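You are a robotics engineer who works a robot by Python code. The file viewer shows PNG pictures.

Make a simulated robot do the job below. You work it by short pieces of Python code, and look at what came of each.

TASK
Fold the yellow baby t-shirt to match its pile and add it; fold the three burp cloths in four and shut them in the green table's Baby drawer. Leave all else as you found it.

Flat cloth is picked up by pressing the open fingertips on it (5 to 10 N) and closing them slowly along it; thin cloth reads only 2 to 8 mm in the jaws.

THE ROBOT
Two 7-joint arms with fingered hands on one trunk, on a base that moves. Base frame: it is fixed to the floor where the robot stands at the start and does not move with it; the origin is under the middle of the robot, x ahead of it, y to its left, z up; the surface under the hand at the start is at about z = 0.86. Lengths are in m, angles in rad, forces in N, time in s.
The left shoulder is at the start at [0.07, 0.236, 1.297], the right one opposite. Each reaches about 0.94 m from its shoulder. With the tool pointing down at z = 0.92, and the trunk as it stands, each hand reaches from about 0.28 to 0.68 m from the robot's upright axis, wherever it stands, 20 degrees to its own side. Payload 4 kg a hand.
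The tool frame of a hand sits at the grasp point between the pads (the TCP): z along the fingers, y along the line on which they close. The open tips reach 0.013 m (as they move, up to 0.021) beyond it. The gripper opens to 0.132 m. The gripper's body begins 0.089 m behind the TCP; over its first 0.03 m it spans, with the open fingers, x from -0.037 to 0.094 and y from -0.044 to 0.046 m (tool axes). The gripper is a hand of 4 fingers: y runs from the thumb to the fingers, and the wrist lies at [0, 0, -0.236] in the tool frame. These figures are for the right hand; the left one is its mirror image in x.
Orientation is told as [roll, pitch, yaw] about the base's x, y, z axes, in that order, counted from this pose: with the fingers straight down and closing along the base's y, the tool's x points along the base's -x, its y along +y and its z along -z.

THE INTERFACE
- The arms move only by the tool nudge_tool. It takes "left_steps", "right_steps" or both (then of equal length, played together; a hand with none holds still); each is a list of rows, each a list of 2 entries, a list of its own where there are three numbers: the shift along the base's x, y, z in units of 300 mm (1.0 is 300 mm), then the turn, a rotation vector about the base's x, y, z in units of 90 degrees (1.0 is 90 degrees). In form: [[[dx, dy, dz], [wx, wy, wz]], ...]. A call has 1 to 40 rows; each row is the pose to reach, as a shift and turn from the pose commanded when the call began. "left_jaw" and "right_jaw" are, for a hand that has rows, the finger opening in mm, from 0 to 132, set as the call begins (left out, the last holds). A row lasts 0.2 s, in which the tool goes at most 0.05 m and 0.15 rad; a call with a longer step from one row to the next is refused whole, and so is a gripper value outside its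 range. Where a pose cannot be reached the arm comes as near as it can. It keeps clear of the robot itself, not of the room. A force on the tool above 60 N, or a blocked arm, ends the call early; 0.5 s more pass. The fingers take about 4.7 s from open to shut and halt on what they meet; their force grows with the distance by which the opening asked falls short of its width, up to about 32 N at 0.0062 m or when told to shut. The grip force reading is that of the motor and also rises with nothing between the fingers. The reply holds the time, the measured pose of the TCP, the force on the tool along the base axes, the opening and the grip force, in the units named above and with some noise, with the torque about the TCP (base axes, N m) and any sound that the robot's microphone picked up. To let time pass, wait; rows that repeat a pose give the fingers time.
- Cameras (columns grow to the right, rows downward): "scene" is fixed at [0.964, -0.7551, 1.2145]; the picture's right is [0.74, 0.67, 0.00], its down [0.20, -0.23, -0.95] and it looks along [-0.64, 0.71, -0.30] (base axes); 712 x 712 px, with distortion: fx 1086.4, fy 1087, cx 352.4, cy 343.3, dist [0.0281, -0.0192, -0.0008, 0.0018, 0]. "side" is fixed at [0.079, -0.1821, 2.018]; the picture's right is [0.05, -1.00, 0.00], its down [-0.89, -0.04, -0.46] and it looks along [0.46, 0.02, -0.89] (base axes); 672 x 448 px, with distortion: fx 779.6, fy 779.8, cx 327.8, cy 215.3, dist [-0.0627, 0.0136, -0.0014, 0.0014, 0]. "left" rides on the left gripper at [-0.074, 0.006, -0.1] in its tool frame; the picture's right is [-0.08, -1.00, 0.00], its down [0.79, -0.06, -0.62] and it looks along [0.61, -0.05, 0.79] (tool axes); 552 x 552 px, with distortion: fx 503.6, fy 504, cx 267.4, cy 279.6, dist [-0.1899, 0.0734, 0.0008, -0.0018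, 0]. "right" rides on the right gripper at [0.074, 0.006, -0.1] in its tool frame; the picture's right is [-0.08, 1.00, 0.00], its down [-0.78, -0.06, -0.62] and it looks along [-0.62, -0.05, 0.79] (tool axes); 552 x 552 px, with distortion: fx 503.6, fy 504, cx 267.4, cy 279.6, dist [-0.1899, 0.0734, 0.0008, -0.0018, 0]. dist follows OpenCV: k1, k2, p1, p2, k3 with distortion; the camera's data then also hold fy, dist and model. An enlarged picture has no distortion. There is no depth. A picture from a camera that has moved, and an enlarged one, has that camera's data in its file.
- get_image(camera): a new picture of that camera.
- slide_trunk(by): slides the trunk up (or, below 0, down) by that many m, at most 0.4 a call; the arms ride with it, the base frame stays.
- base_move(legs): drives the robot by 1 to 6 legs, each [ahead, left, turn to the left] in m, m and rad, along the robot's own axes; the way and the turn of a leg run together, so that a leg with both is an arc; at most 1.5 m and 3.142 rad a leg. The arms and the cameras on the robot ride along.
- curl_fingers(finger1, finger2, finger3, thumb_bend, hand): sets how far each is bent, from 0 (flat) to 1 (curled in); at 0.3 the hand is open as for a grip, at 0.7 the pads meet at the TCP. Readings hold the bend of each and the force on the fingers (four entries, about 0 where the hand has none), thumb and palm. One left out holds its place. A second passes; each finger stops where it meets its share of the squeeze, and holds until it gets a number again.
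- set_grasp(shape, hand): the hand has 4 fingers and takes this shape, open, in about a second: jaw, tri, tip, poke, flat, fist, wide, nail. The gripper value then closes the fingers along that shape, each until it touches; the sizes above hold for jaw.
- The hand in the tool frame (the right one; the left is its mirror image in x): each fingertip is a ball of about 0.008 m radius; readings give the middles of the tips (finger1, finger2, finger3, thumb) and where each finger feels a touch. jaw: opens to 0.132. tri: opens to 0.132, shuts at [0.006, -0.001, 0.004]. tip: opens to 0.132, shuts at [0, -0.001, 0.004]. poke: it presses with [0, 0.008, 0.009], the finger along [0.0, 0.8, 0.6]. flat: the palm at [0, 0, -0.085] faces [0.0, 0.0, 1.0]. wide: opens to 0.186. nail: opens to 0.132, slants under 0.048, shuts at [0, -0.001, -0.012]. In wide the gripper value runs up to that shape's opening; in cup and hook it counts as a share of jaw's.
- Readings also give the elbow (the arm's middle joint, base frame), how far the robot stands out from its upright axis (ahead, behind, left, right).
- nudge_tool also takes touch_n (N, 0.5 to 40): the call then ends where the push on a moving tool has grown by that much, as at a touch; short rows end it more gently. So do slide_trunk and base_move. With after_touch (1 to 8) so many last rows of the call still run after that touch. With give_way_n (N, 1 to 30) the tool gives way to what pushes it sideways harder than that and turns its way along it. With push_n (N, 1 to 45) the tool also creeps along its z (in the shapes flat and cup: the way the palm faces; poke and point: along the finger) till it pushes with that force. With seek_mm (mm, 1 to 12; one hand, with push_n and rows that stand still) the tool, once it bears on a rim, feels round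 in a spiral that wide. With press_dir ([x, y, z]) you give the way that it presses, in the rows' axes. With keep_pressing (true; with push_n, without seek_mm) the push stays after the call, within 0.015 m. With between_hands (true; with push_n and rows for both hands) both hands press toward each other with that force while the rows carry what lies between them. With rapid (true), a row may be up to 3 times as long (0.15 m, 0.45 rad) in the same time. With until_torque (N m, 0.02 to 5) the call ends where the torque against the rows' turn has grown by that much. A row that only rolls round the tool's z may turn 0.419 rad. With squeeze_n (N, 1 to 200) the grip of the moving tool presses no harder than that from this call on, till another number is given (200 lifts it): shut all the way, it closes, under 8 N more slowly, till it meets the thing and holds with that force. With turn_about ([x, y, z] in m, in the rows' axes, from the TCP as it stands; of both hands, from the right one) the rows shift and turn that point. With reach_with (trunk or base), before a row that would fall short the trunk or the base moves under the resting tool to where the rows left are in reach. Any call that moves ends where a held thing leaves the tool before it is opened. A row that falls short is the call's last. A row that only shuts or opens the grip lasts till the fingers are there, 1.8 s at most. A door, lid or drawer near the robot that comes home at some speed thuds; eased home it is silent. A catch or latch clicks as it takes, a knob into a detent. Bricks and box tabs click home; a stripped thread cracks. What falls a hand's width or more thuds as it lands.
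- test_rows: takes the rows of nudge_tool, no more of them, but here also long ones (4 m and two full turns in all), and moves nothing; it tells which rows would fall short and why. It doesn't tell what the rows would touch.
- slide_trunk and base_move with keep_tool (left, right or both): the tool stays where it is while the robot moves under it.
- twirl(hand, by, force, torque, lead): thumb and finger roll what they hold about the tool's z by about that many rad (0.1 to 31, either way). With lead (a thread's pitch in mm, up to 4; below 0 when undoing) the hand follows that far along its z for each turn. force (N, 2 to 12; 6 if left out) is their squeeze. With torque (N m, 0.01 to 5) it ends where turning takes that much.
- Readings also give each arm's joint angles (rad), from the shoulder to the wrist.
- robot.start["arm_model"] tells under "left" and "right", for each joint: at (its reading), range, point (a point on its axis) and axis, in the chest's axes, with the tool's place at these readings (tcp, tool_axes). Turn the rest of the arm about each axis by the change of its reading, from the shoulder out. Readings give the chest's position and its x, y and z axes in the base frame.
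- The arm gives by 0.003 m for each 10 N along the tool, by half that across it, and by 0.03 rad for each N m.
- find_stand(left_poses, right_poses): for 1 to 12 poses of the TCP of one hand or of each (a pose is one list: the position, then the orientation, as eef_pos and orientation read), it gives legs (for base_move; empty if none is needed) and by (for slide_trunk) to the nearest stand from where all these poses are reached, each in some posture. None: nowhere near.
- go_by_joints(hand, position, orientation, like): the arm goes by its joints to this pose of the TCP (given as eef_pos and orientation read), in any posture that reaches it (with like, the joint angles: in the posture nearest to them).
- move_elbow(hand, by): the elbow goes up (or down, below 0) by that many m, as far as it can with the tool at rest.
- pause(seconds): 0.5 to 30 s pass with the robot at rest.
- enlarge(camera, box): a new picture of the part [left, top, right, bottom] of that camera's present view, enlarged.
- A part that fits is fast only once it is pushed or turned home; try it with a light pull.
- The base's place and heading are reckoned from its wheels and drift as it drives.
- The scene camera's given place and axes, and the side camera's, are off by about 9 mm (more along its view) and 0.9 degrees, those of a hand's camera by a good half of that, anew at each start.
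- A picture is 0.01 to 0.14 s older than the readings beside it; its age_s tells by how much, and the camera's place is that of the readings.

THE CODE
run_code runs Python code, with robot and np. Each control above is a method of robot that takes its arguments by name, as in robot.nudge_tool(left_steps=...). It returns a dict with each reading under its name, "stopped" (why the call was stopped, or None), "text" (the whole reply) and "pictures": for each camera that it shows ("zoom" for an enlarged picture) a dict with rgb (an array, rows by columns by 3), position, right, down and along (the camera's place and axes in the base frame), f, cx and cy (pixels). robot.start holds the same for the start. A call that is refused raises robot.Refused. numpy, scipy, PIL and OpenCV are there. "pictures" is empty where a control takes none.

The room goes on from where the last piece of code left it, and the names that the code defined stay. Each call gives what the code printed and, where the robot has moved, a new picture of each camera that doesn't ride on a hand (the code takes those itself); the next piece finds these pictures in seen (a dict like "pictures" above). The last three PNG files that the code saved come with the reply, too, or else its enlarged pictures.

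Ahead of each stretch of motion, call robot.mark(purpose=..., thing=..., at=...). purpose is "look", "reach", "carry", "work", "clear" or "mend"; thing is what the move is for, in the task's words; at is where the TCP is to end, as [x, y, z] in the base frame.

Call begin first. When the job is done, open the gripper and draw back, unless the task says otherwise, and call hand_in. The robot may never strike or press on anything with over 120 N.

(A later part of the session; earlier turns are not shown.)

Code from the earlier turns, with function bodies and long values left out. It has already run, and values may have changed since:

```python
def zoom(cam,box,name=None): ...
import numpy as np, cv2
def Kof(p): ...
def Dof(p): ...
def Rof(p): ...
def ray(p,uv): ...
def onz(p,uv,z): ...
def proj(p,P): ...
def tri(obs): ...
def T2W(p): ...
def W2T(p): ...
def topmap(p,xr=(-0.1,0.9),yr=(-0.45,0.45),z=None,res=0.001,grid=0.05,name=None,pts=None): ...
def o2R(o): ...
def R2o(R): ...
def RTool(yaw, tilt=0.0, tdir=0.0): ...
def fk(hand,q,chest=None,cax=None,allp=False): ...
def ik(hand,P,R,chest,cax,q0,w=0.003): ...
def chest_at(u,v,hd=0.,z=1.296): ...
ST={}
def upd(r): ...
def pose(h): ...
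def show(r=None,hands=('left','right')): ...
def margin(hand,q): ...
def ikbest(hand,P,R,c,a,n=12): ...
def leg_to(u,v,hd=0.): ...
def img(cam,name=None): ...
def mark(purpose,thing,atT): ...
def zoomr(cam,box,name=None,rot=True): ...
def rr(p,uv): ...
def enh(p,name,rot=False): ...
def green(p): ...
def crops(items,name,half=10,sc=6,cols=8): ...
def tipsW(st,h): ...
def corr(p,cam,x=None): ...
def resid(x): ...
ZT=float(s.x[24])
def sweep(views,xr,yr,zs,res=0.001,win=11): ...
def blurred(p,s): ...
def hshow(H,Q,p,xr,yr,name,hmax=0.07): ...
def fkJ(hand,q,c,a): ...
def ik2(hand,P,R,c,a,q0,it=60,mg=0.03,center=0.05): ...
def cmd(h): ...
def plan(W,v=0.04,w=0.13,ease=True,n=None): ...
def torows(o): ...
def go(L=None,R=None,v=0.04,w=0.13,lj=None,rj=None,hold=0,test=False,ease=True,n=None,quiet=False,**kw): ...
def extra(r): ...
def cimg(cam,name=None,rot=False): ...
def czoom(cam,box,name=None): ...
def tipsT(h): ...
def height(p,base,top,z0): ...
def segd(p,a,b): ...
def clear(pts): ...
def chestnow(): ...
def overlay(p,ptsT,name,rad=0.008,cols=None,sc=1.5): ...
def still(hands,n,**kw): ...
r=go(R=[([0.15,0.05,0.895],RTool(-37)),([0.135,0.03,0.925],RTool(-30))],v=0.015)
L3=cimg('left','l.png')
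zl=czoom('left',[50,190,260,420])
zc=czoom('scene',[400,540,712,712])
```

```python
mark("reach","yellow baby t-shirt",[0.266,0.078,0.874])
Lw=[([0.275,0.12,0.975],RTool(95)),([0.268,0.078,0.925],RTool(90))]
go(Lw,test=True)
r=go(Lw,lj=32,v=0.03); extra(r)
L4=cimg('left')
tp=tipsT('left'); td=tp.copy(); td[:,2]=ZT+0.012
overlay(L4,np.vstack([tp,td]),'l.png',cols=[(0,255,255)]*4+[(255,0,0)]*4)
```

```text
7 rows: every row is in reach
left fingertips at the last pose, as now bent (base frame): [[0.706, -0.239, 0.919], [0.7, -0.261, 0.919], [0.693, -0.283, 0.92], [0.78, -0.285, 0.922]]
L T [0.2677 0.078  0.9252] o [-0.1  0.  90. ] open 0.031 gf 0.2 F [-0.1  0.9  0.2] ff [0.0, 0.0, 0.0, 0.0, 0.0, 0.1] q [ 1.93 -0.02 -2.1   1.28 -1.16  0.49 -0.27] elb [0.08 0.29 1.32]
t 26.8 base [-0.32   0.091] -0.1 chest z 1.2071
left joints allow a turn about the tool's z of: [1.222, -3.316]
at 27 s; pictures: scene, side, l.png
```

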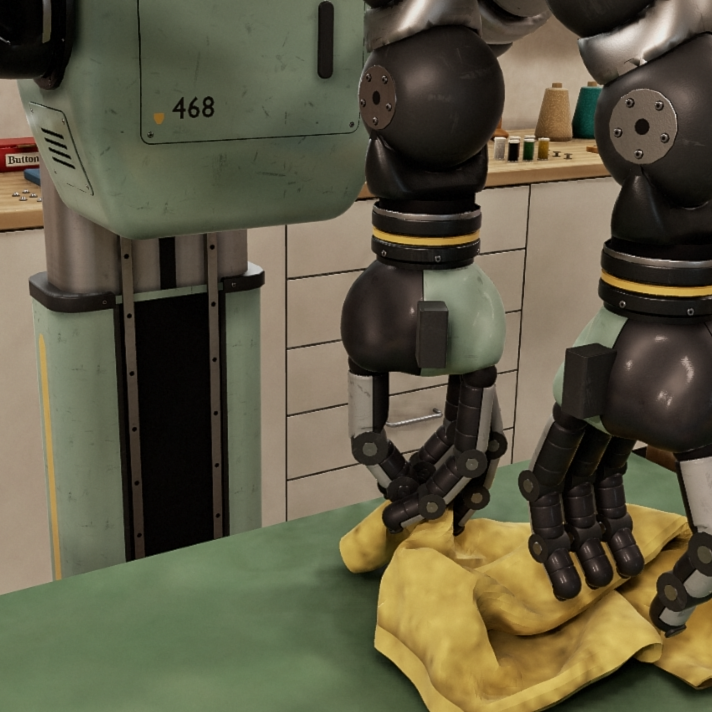

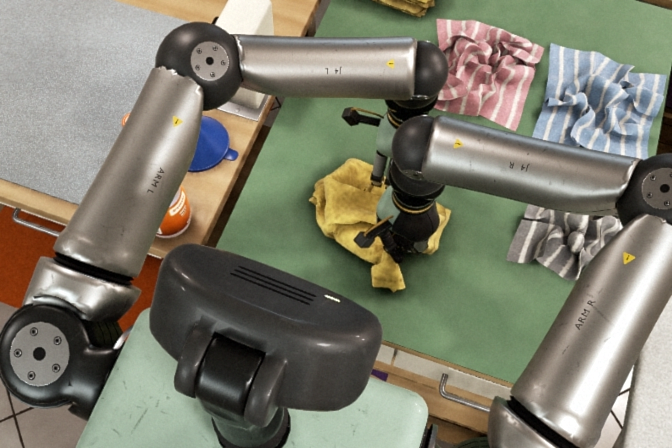

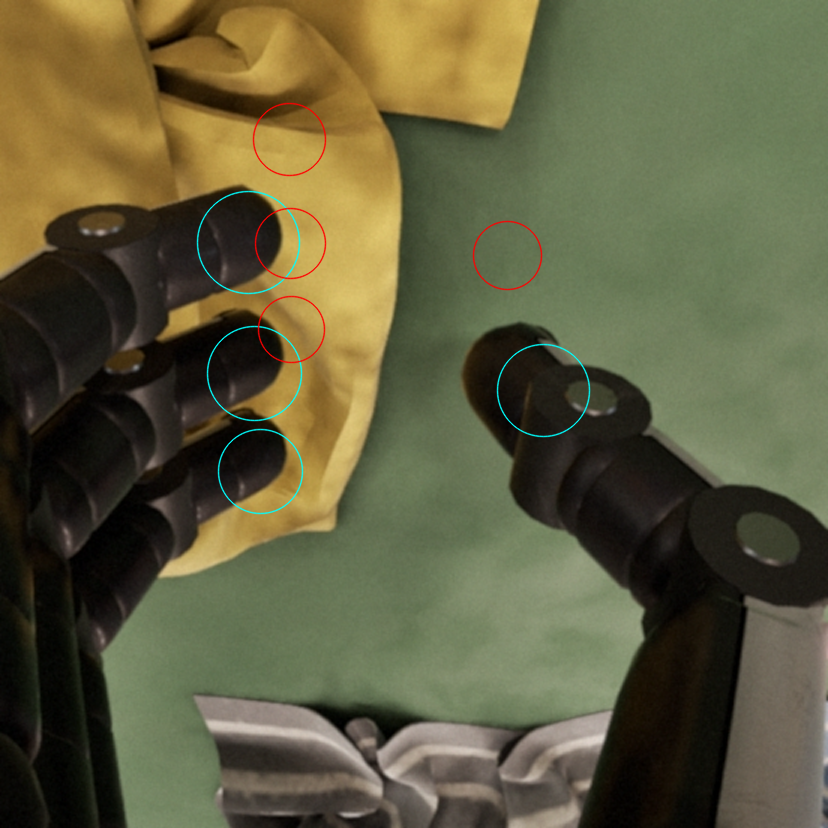

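```python
r=go([([0.264,0.078,0.879],RTool(90))],v=0.02)
r=still(['left'],4,push_n=6)
L5=cimg('left','l0.png')
r=still(['left'],7,push_n=6,left_jaw=0,squeeze_n=12)
print(ST['left_fingertips'])
L6=cimg('left','l.png')
```

```text
L T [0.2644 0.0781 0.8795] o [ 0.  -0.1 90.1] open 0.031 gf 0.1 F [0.3 0.2 0.4] ff [0.0, 0.0, 0.1, 0.0, 0.1, 0.1] q [ 1.87 -0.03 -2.14  1.28 -1.09  0.44 -0.24] elb [0.08 0.29 1.29]
t 28.0 base [-0.32   0.091] -0.1 chest z 1.2059
L T [0.264  0.0778 0.8774] o [ 0.2 -0.2 90.1] open 0.0314 gf 0.2 F [ 0.  -0.1  5.6] ff [0.1, 0.0, 0.0, 0.0, 0.0, 0.1] q [ 1.86 -0.03 -2.14  1.27 -1.09  0.44 -0.25] elb [0.09 0.29 1.29]
t 29.3 base [-0.32   0.091] -0.1 chest z 1.2059
left joints allow a turn about the tool's z of: [0.873, -3.491]
L T [0.2648 0.0779 0.8772] o [-0.1 -0.1 90.1] open 0.0 gf 12.1 F [1.  1.  5.9] ff [0.0, 0.1, 0.0, 0.0, 0.0, 0.0] q [ 1.86 -0.03 -2.14  1.27 -1.09  0.44 -0.25] elb [0.09 0.29 1.29]
t 32.9 base [-0.32   0.091] -0.1 chest z 1.2059
left joints allow a turn about the tool's z of: [0.873, -3.491]
[[-0.0226, 0.0, 0.0026], [0.0001, 0.0103, 0.0063], [0.0229, -0.006, 0.0034], [-0.0002, -0.0075, 0.0045]]
at 33 s; pictures: scene, side, l0.png, l.png
```

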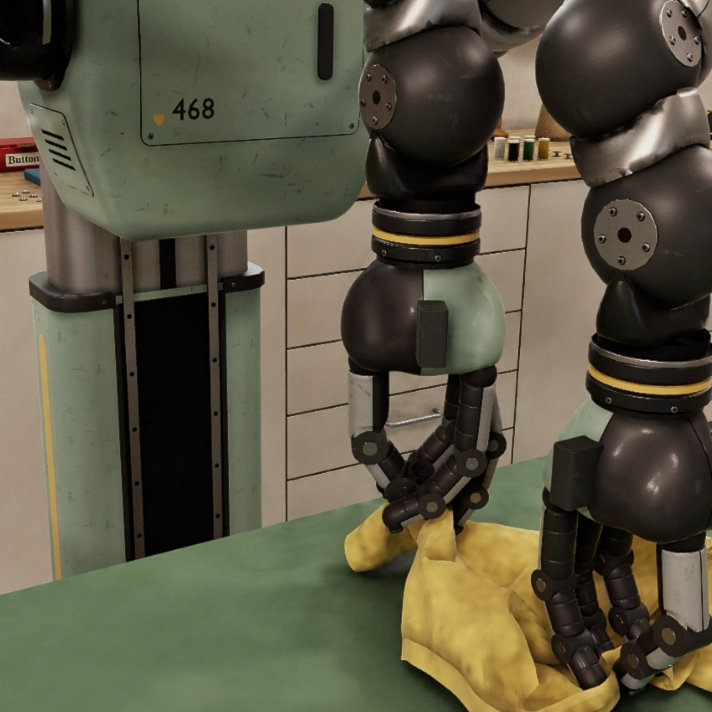

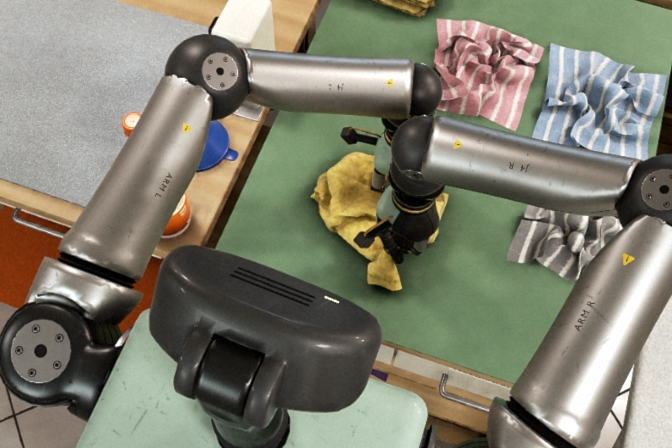

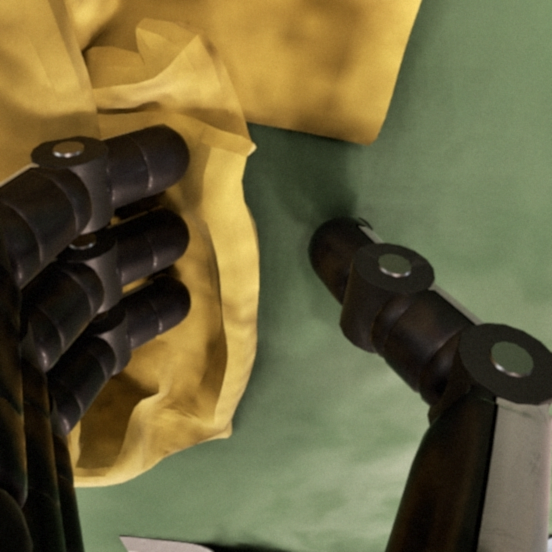

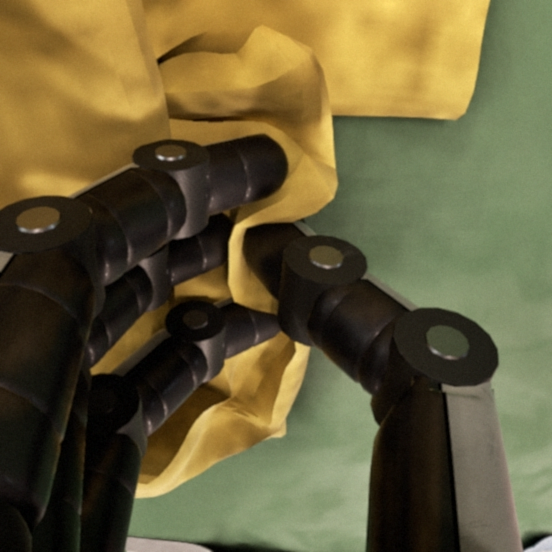

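```python
mark("work","yellow baby t-shirt",[0.21,0.165,1.245])
Lw=[([0.26,0.09,0.95],RTool(92)),([0.235,0.135,1.08],RTool(96,15)),([0.21,0.165,1.245],RTool(100,35))]
Rw=[([0.13,0.0,0.97],RTool(-10)),([0.165,-0.05,1.08],RTool(35,15)),([0.21,-0.065,1.23],RTool(75,35))]
go(Lw,Rw,test=True,v=0.03)
r=go(Lw,Rw,v=0.03); extra(r)
print(ST['left_fingertips'],ST['right_fingertips'])
R3=cimg('right','r.png'); L3=cimg('left','l.png')
```

```text
17 rows: every row is in reach
left fingertips at the last pose, as now bent (base frame): [[0.713, -0.15, 1.239], [0.703, -0.172, 1.233], [0.71, -0.195, 1.246], [0.716, -0.173, 1.244]]
right fingertips at the last pose, as now bent (base frame): [[0.64, -0.419, 1.237], [0.634, -0.383, 1.208], [0.662, -0.378, 1.243], [0.637, -0.388, 1.226]]
L T [0.2097 0.1653 1.2438] o [-34.2   5.6  98.4] open 0.0 gf 12.6 F [ 0.2 -0.2 -0.3] ff [0.0, 0.0, 0.0, 0.0, 0.1, 0.0] q [ 2.67  0.38 -1.92  1.93 -1.26  0.37  0.13] elb [-0.09  0.43  1.5 ]
R T [ 0.2096 -0.0641  1.2298] o [-34.2  -8.4  77.3] open 0.0 gf 32.6 F [ 0.4  0.3 -0.1] ff [0.0, 0.0, 0.0, 0.0, 0.0, 0.0] q [ 2.74  0.58 -2.04  2.07 -1.23  0.33  0.13] elb [-0.12 -0.31  1.48]
t 37.4 base [-0.32   0.091] -0.1 chest z 1.2067
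left joints allow a turn about the tool's z of: [3.142, -2.793]
right joints allow a turn about the tool's z of: [2.793, -3.142]
[[-0.0222, -0.0014, 0.0031], [-0.0003, 0.0119, 0.0059], [0.0229, -0.0057, 0.0023], [-0.0001, -0.0054, 0.0028]] [[0.0222, -0.0151, -0.0031], [0.0003, 0.0216, 0.0109], [-0.0234, -0.0139, -0.0027], [-0.0009, 0.009, -0.0023]]
at 38 s; pictures: scene, side, r.png, l.png
```

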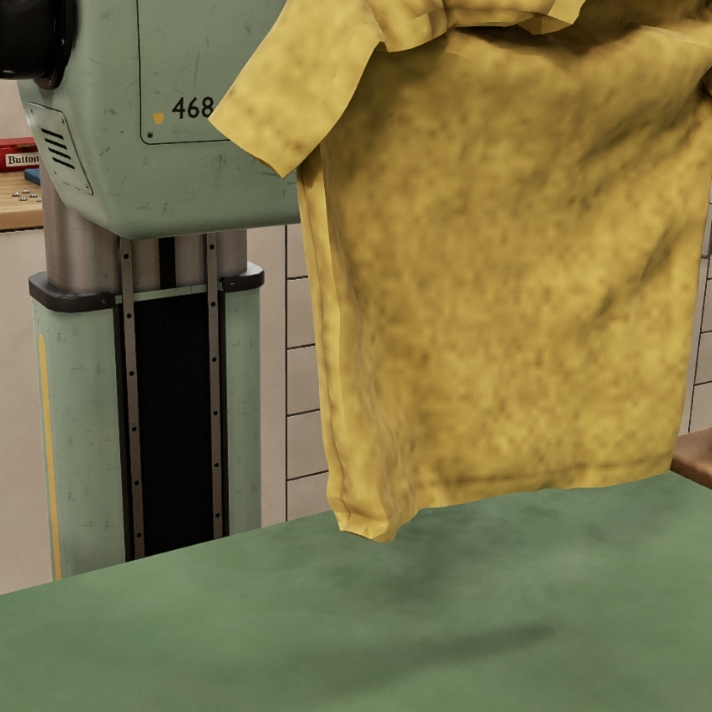

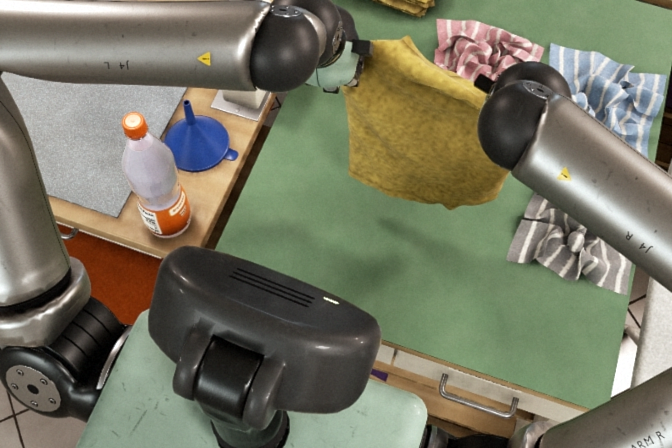

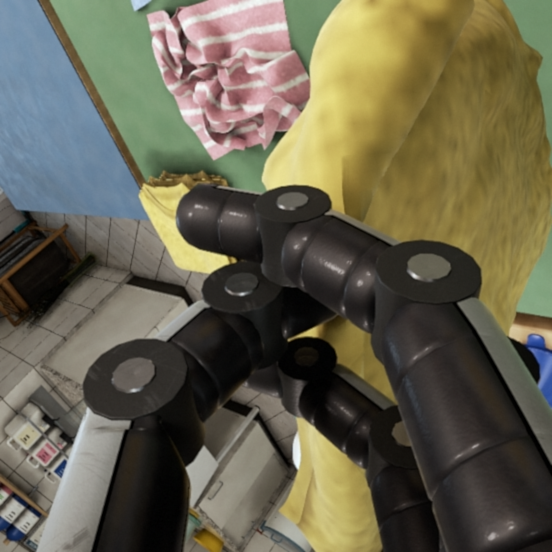

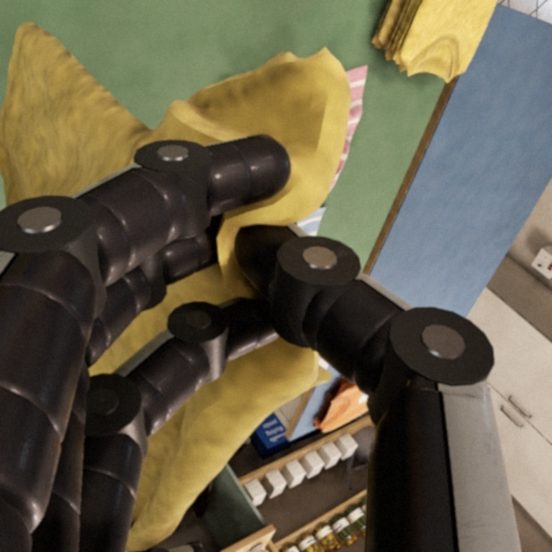

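```python
zs=czoom('side',[330,20,520,220]); enh(zs,'z1.png')
zc=czoom('scene',[340,0,712,250]); enh(zc,'z2.png')
S=cimg('side'); C=cimg('scene')
for a,b in (((350,175),(670,470)),((452,208),(392,541)),((496,200),(340,530))):
    X,res=tri([(S,a),(C,b)]); print(np.round(W2T(X),3),np.round(res,4))
```

```text
[0.219 0.15  0.95 ] [0.0056 0.0056]
[ 0.209 -0.028  0.949] [0.0047 0.0047]
[ 0.233 -0.082  0.977] [0.0024 0.0024]
at 38 s; pictures: z1.png, z2.png
```

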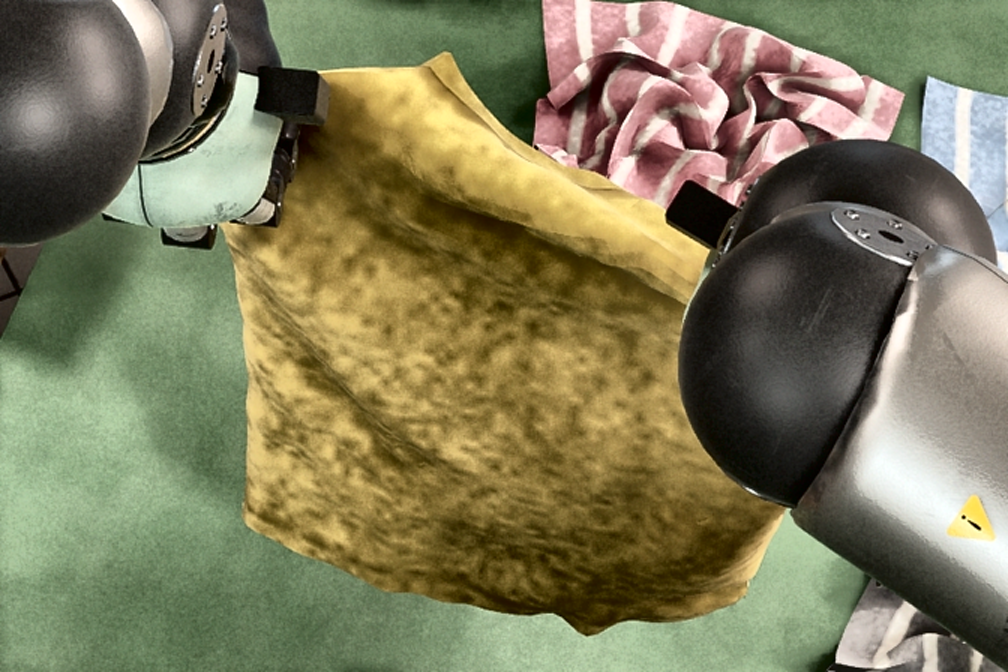

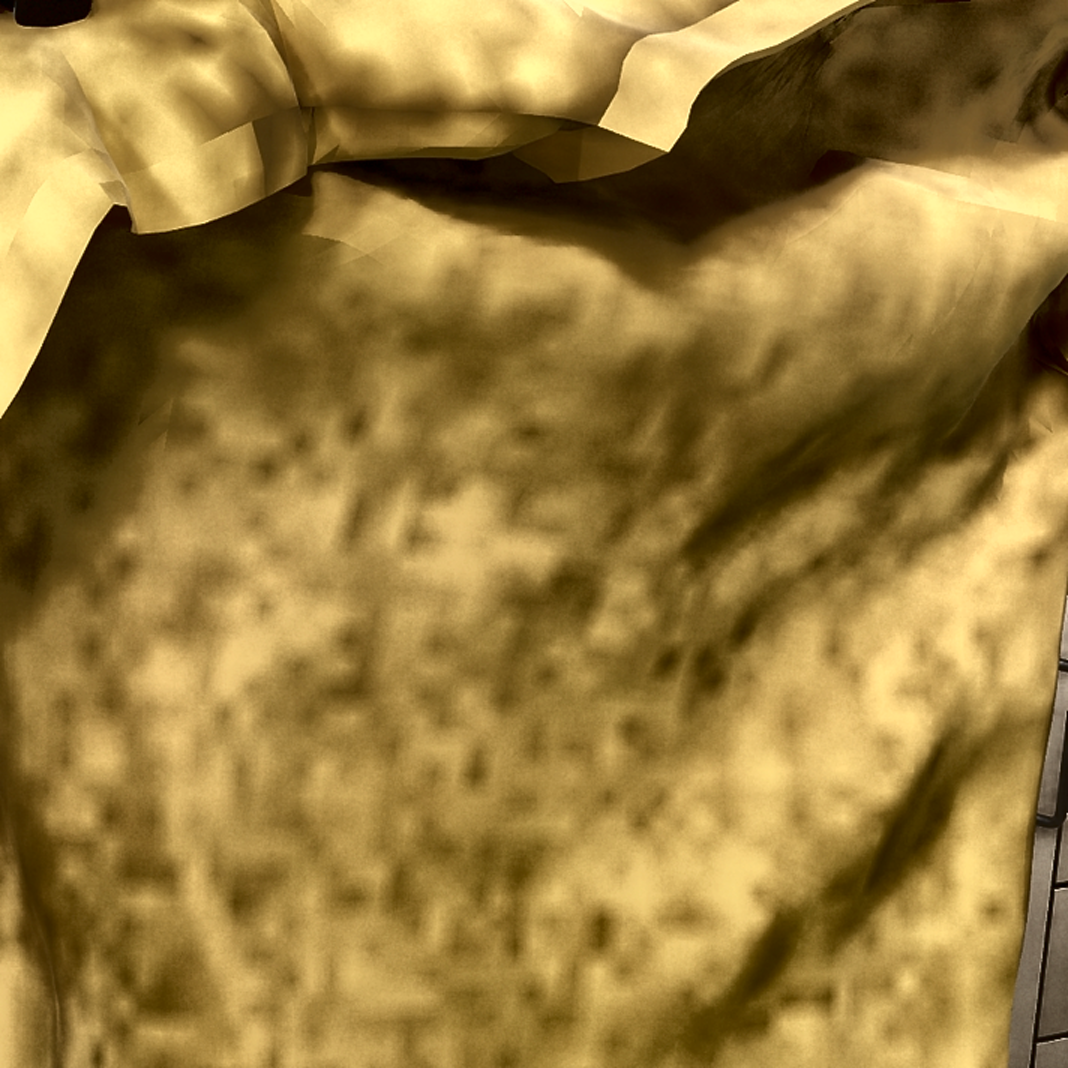

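```python
mark("work","yellow baby t-shirt",[0.10,0.205,0.89])
Lw=[([0.36,0.195,1.225],RTool(98,42)),([0.435,0.205,1.185],RTool(97,45)),([0.40,0.205,1.135],RTool(97,45)),([0.27,0.205,1.01],RTool(97,40)),([0.16,0.205,0.915],RTool(97,35)),([0.10,0.205,0.89],RTool(97,33))]
Rw=[([0.36,-0.045,1.215],RTool(78,42)),([0.435,-0.04,1.18],RTool(80,45)),([0.40,-0.04,1.13],RTool(80,45)),([0.27,-0.04,1.01],RTool(80,40)),([0.165,-0.04,0.92],RTool(80,35)),([0.11,-0.04,0.897],RTool(80,33))]
go(Lw,Rw,test=True,v=0.03)
c,a=chestnow(); qq=np.array(ST['left_joint angles'])
for p,R in Lw:
    qq,e,eo,pts=ik2('left',T2W(p),R,c,a,qq); print(p,round(e,4),np.round(qq,2),np.round(W2T(pts[3]),2),round(clear(pts),3))
```

```text
25 rows: every row is in reach
left fingertips at the last pose, as now bent (base frame): [[0.621, -0.081, 0.886], [0.608, -0.102, 0.878], [0.616, -0.126, 0.893], [0.62, -0.104, 0.89]]
right fingertips at the last pose, as now bent (base frame): [[0.555, -0.367, 0.905], [0.544, -0.333, 0.876], [0.573, -0.325, 0.909], [0.547, -0.336, 0.894]]
[0.36, 0.195, 1.225] 0.0 [ 2.48  0.33 -2.11  1.61 -1.08  0.15 -0.16] [-0.03  0.41  1.46] 0.242
[0.435, 0.205, 1.185] 0.0 [ 2.33  0.28 -2.19  1.43 -0.95  0.06 -0.27] [0.01 0.4  1.43] 0.215
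[0.4, 0.205, 1.135] 0.0 [ 2.32  0.34 -2.19  1.64 -0.94 -0.08 -0.16] [0.01 0.42 1.42] 0.21
[0.27, 0.205, 1.01] 0.0 [ 2.26  0.4  -2.21  2.11 -1.   -0.33  0.18] [0.02 0.44 1.4 ] 0.161
[0.16, 0.205, 0.915] 0.0 [ 2.09  0.31 -2.22  2.37 -1.12 -0.53  0.51] [0.05 0.41 1.36] 0.129
[0.1, 0.205, 0.89] 0.001 [ 1.88  0.28 -2.08  2.48 -1.41 -0.61  0.77] [0.08 0.4  1.3 ] 0.095
at 38 s; pictures: scene, side
```

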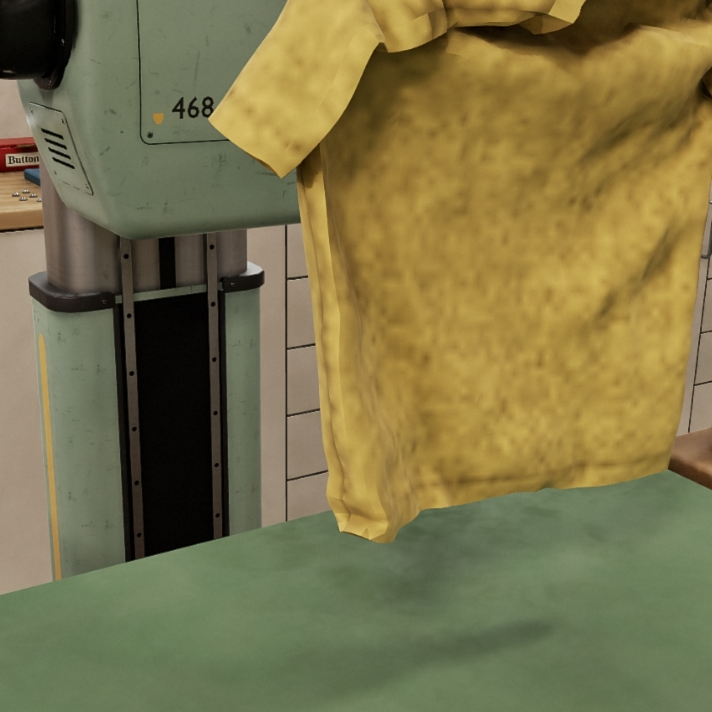

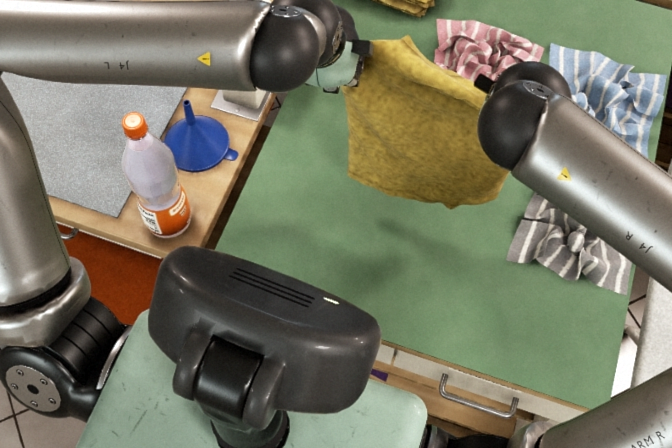

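```python
Lw[-2:]=[([0.165,0.205,0.92],RTool(97,30)),([0.11,0.205,0.893],RTool(97,25))]
Rw[-2:]=[([0.17,-0.04,0.925],RTool(80,30)),([0.118,-0.04,0.90],RTool(80,25))]
r=go(Lw,Rw,v=0.03); extra(r)
R3=cimg('right','r.png'); L3=cimg('left','l.png')
topmap(czoom('side',[250,80,560,350]),xr=(0,0.5),yr=(-0.25,0.35),res=0.0007,z=ZT+0.004,name='m1.png');
```

```text
L T [0.1099 0.2055 0.8937] o [-25.2   3.   96. ] open 0.0 gf 11.2 F [ 0.3 -0.9 -0.2] ff [0.0, 0.0, 0.1, 0.0, 0.0, 0.1] q [ 2.08  0.33 -2.2   2.43 -1.1  -0.41  0.53] elb [0.05 0.41 1.35]
R T [ 0.1183 -0.0402  0.8996] o [-24.5  -4.1  81.1] open 0.0 gf 32.4 F [0.5 0.9 0.3] ff [0.1, 0.0, 0.1, 0.0, 0.1, 0.1] q [ 2.08  0.42 -2.19  2.43 -1.11 -0.39  0.5 ] elb [ 0.05 -0.26  1.35]
t 44.0 base [-0.32   0.091] -0.1 chest z 1.2063
left joints allow a turn about the tool's z of: [3.491, -2.443]
right joints allow a turn about the tool's z of: [2.443, -3.491]
at 44 s; pictures: scene, side, r.png, l.png, m1.png
```

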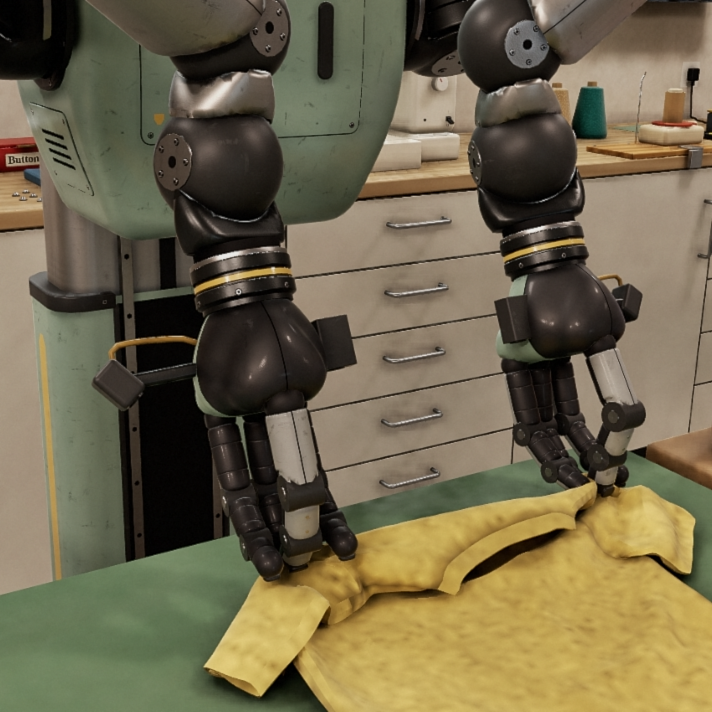

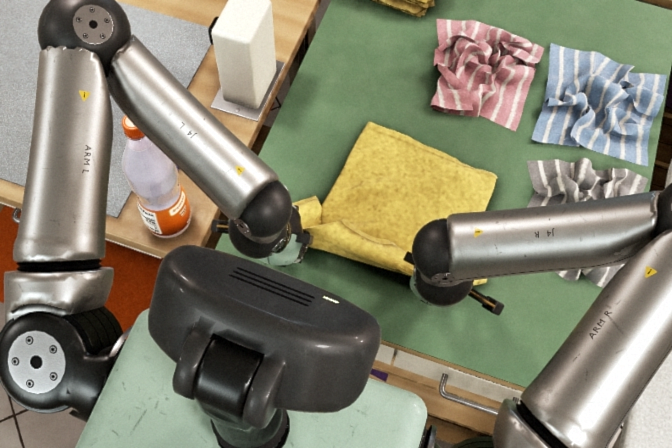

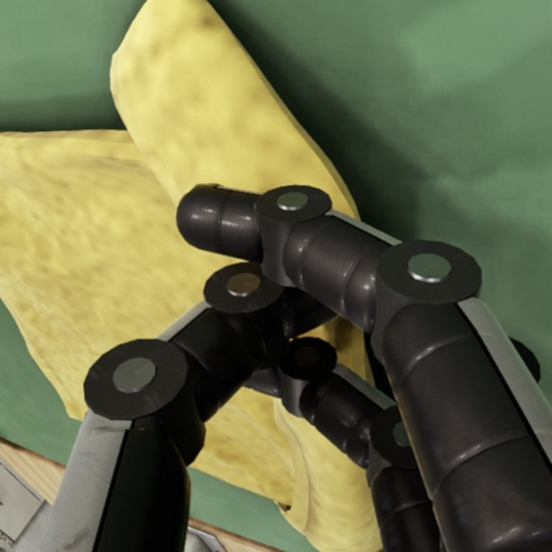

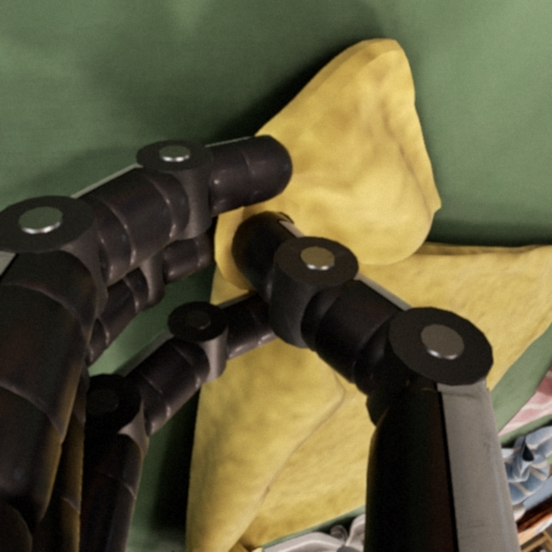

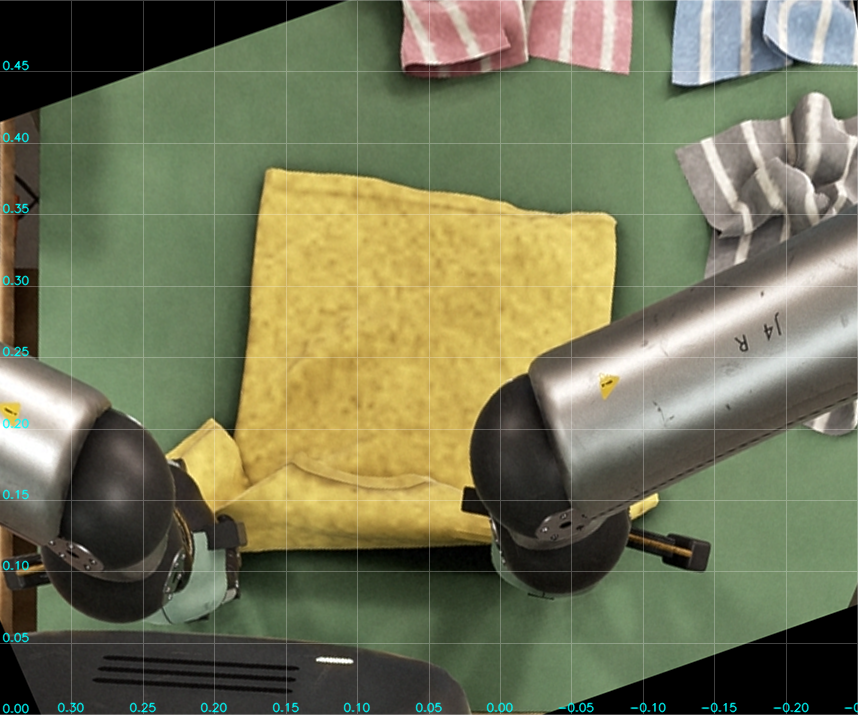

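```python
zc=czoom('scene',[400,470,620,640]); enh(zc,'z1.png')
zs=czoom('side',[295,205,425,285]); enh(zs,'z2.png')
zl=czoom('left',[180,380,380,552]); enh(zl,'z3.png')
```

```text
at 44 s; pictures: z1.png, z2.png, z3.png
```

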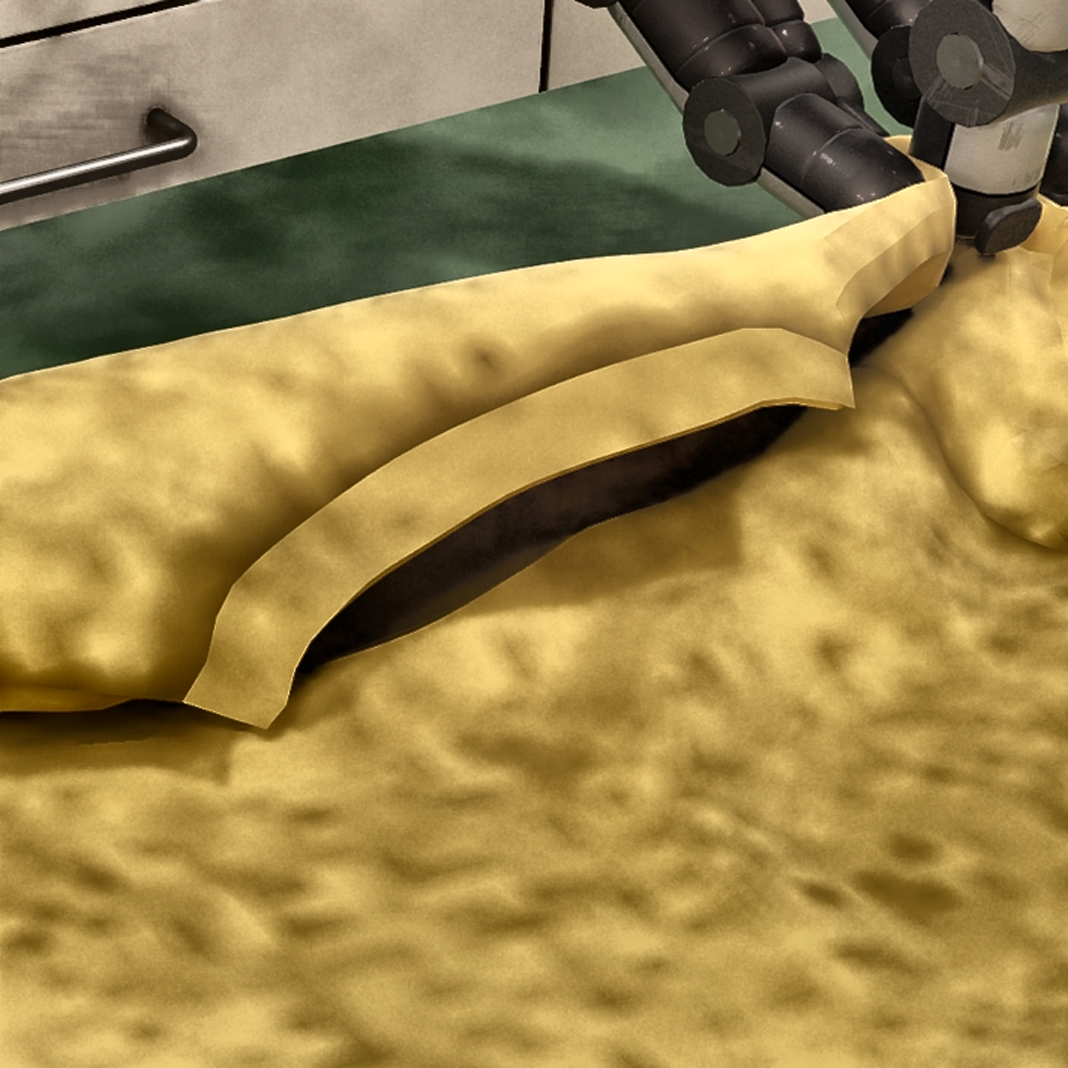

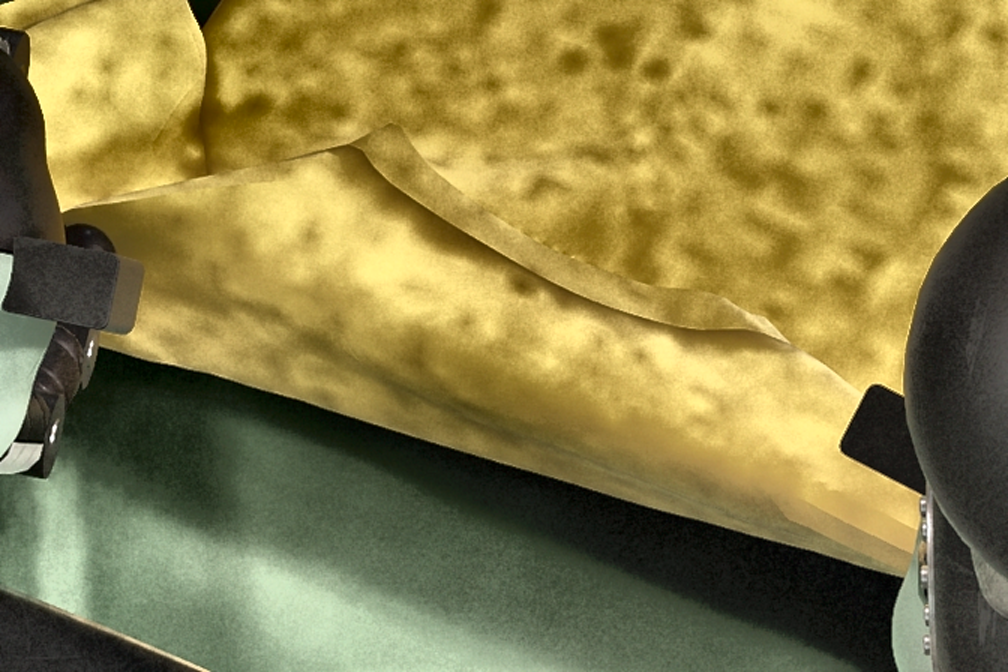

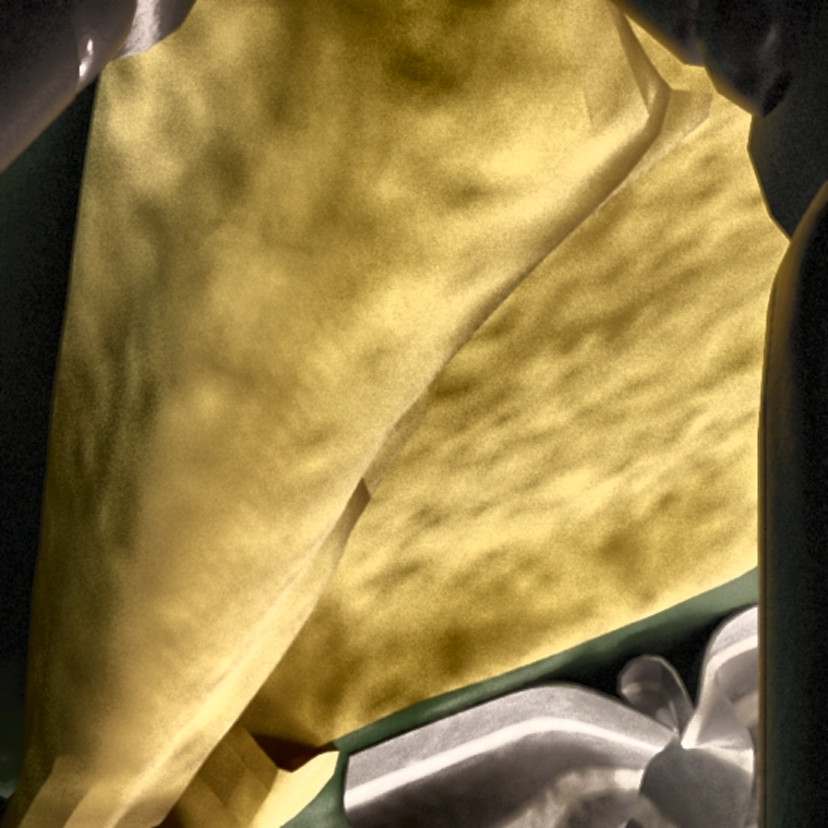

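```python
def iktest(h,wp):
    c,a=chestnow(); qq=np.array(ST[h+'_joint angles'])
    for p,R in wp:
        qq,e,eo,pts=ik2(h,T2W(p),R,c,a,qq); print(h[0],np.round(p,3),'err',round(e,4),round(eo,3),np.round(qq,2),'mg',round(margin(h,qq).min(),2),'elb',np.round(W2T(pts[3]),2),'clr',round(clear(pts),3))
Lw=[([0.085,0.22,1.0],RTool(95,15)),([0.05,0.235,1.14],RTool(90,12)),([0.04,0.238,1.20],RTool(88,15))]
Rw=[([0.095,-0.022,0.99],RTool(76,15)),([0.052,-0.007,1.105],RTool(72,12)),([0.04,-0.004,1.16],RTool(70,15))]
iktest('left',Lw); iktest('right',Rw)
Lw2=[([0.055,0.238,1.15],RTool(88,12)),([0.17,0.238,1.05],RTool(92,5)),([0.30,0.238,0.955],RTool(97,0)),([0.355,0.238,0.925],RTool(100,0))]
Rw2=[([0.05,-0.004,1.115],RTool(70,12)),([0.15,-0.004,1.03],RTool(72,5)),([0.265,-0.004,0.95],RTool(76,0)),([0.315,-0.004,0.928],RTool(78,0))]
iktest('left',Lw2); iktest('right',Rw2)
go(Lw+Lw2,Rw+Rw2,test=True,v=0.03)
```

```text
l [0.085 0.22  1.   ] err 0.0 0.0 [ 2.33  0.54 -2.01  2.44 -1.14  0.15  0.36] mg 0.07 elb [-0.02  0.48  1.41] clr 0.171
l [0.05  0.235 1.14 ] err 0.0 0.0 [ 2.7   0.65 -1.91  2.37 -1.21  0.68  0.15] mg 0.14 elb [-0.12  0.51  1.47] clr 0.258
l [0.04  0.238 1.2  ] err 0.0 0.0 [ 2.81  0.66 -1.84  2.31 -1.31  0.8   0.04] mg 0.16 elb [-0.15  0.52  1.48] clr 0.276
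r [ 0.095 -0.022  0.99 ] err 0.0 0.0 [ 2.28  0.49 -2.    2.4  -1.14  0.12  0.52] mg 0.12 elb [ 0.   -0.28  1.41] clr 0.388
r [ 0.052 -0.007  1.105] err 0.0 0.0 [ 2.58  0.52 -1.86  2.37 -1.14  0.57  0.62] mg 0.14 elb [-0.07 -0.29  1.47] clr 0.421
r [ 0.04  -0.004  1.16 ] err 0.0 0.0 [ 2.7   0.54 -1.78  2.34 -1.2   0.69  0.64] mg 0.17 elb [-0.11 -0.29  1.49] clr 0.448
l [0.055 0.238 1.15 ] err 0.0 0.0 [ 2.72  0.65 -1.92  2.34 -1.22  0.7   0.08] mg 0.17 elb [-0.12  0.51  1.47] clr 0.263
l [0.17  0.238 1.05 ] err 0.0 0.0 [ 2.4   0.5  -2.15  2.   -1.14  0.5  -0.12] mg 0.33 elb [-0.02  0.47  1.43] clr 0.186
l [0.3   0.238 0.955] err 0.0 0.0 [ 2.04  0.27 -2.24  1.36 -1.14  0.55 -0.39] mg 0.33 elb [0.06 0.4  1.34] clr 0.14
l [0.355 0.238 0.925] err 0.0 0.0 [ 1.89  0.13 -2.27  0.98 -1.17  0.62 -0.53] mg 0.29 elb [0.09 0.35 1.3 ] clr 0.109
r [ 0.05  -0.004  1.115] err 0.0 0.0 [ 2.6   0.52 -1.85  2.36 -1.14  0.6   0.66] mg 0.15 elb [-0.08 -0.29  1.48] clr 0.423
r [ 0.15  -0.004  1.03 ] err 0.0 0.0 [ 2.34  0.41 -2.09  2.04 -1.1   0.46  0.33] mg 0.37 elb [-0.   -0.25  1.43] clr 0.383
r [ 0.265 -0.004  0.95 ] err 0.0 0.0 [ 2.08  0.22 -2.24  1.51 -1.06  0.53 -0.07] mg 0.33 elb [ 0.06 -0.19  1.36] clr 0.354
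r [ 0.315 -0.004  0.928] err 0.0 0.0 [ 1.95  0.13 -2.24  1.22 -1.11  0.56 -0.27] mg 0.33 elb [ 0.08 -0.16  1.32] clr 0.338
27 rows: every row is in reach
left fingertips at the last pose, as now bent (base frame): [[0.872, -0.122, 0.922], [0.855, -0.143, 0.917], [0.871, -0.168, 0.922], [0.873, -0.145, 0.921]]
right fingertips at the last pose, as now bent (base frame): [[0.763, -0.392, 0.931], [0.742, -0.354, 0.917], [0.784, -0.351, 0.931], [0.752, -0.36, 0.93]]
at 44 s; pictures: scene, side
```

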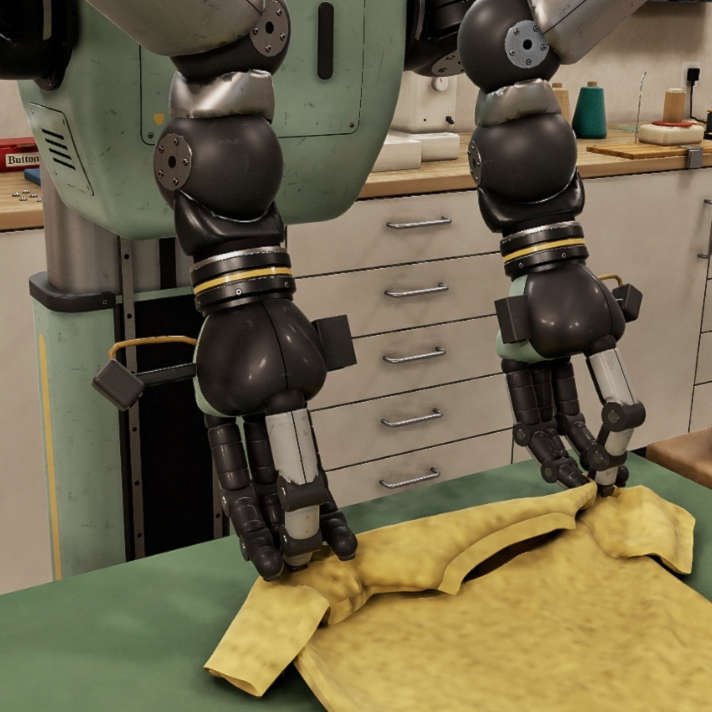

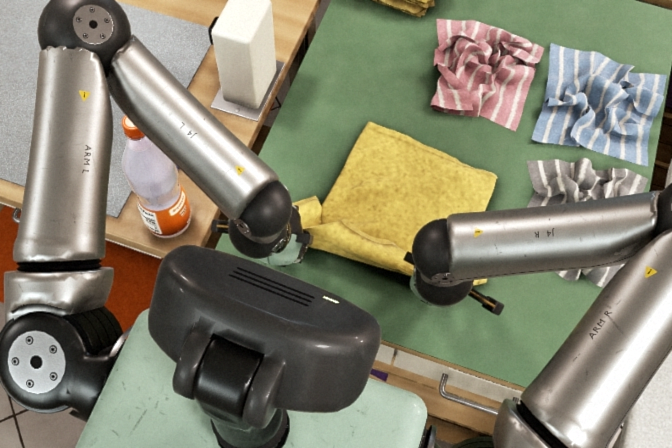

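```python
def sh(wp,d): return [(list(np.array(p)+np.array(d)),R) for p,R in wp]
mark("mend","yellow baby t-shirt",[0.04,0.23,1.20])
r=go(sh(Lw,[0,-0.008,0]),sh(Rw,[0,-0.008,0]),v=0.032); extra(r)
zc=czoom('scene',[280,20,680,560]); enh(zc,'z1.png')
```

```text
L T [0.0402 0.2291 1.1993] o [-14.7  -0.3  88.1] open 0.0 gf 12.2 F [ 0.3 -0.5 -0.4] ff [0.0, 0.0, 0.0, 0.0, 0.1, 0.1] q [ 2.79  0.65 -1.81  2.3  -1.31  0.8   0.07] elb [-0.14  0.51  1.48]
R T [ 0.0406 -0.0121  1.1601] o [-14.   -5.1  70.8] open 0.0 gf 32.8 F [0.3 0.6 0. ] ff [0.0, 0.0, 0.1, 0.1, 0.1, 0.1] q [ 2.66  0.57 -1.73  2.35 -1.25  0.69  0.62] elb [-0.1  -0.31  1.48]
t 47.0 base [-0.32   0.091] -0.1 chest z 1.2062
left joints allow a turn about the tool's z of: [2.967, -2.793]
right joints allow a turn about the tool's z of: [2.269, -3.665]
at 47 s; pictures: scene, side, z1.png
```

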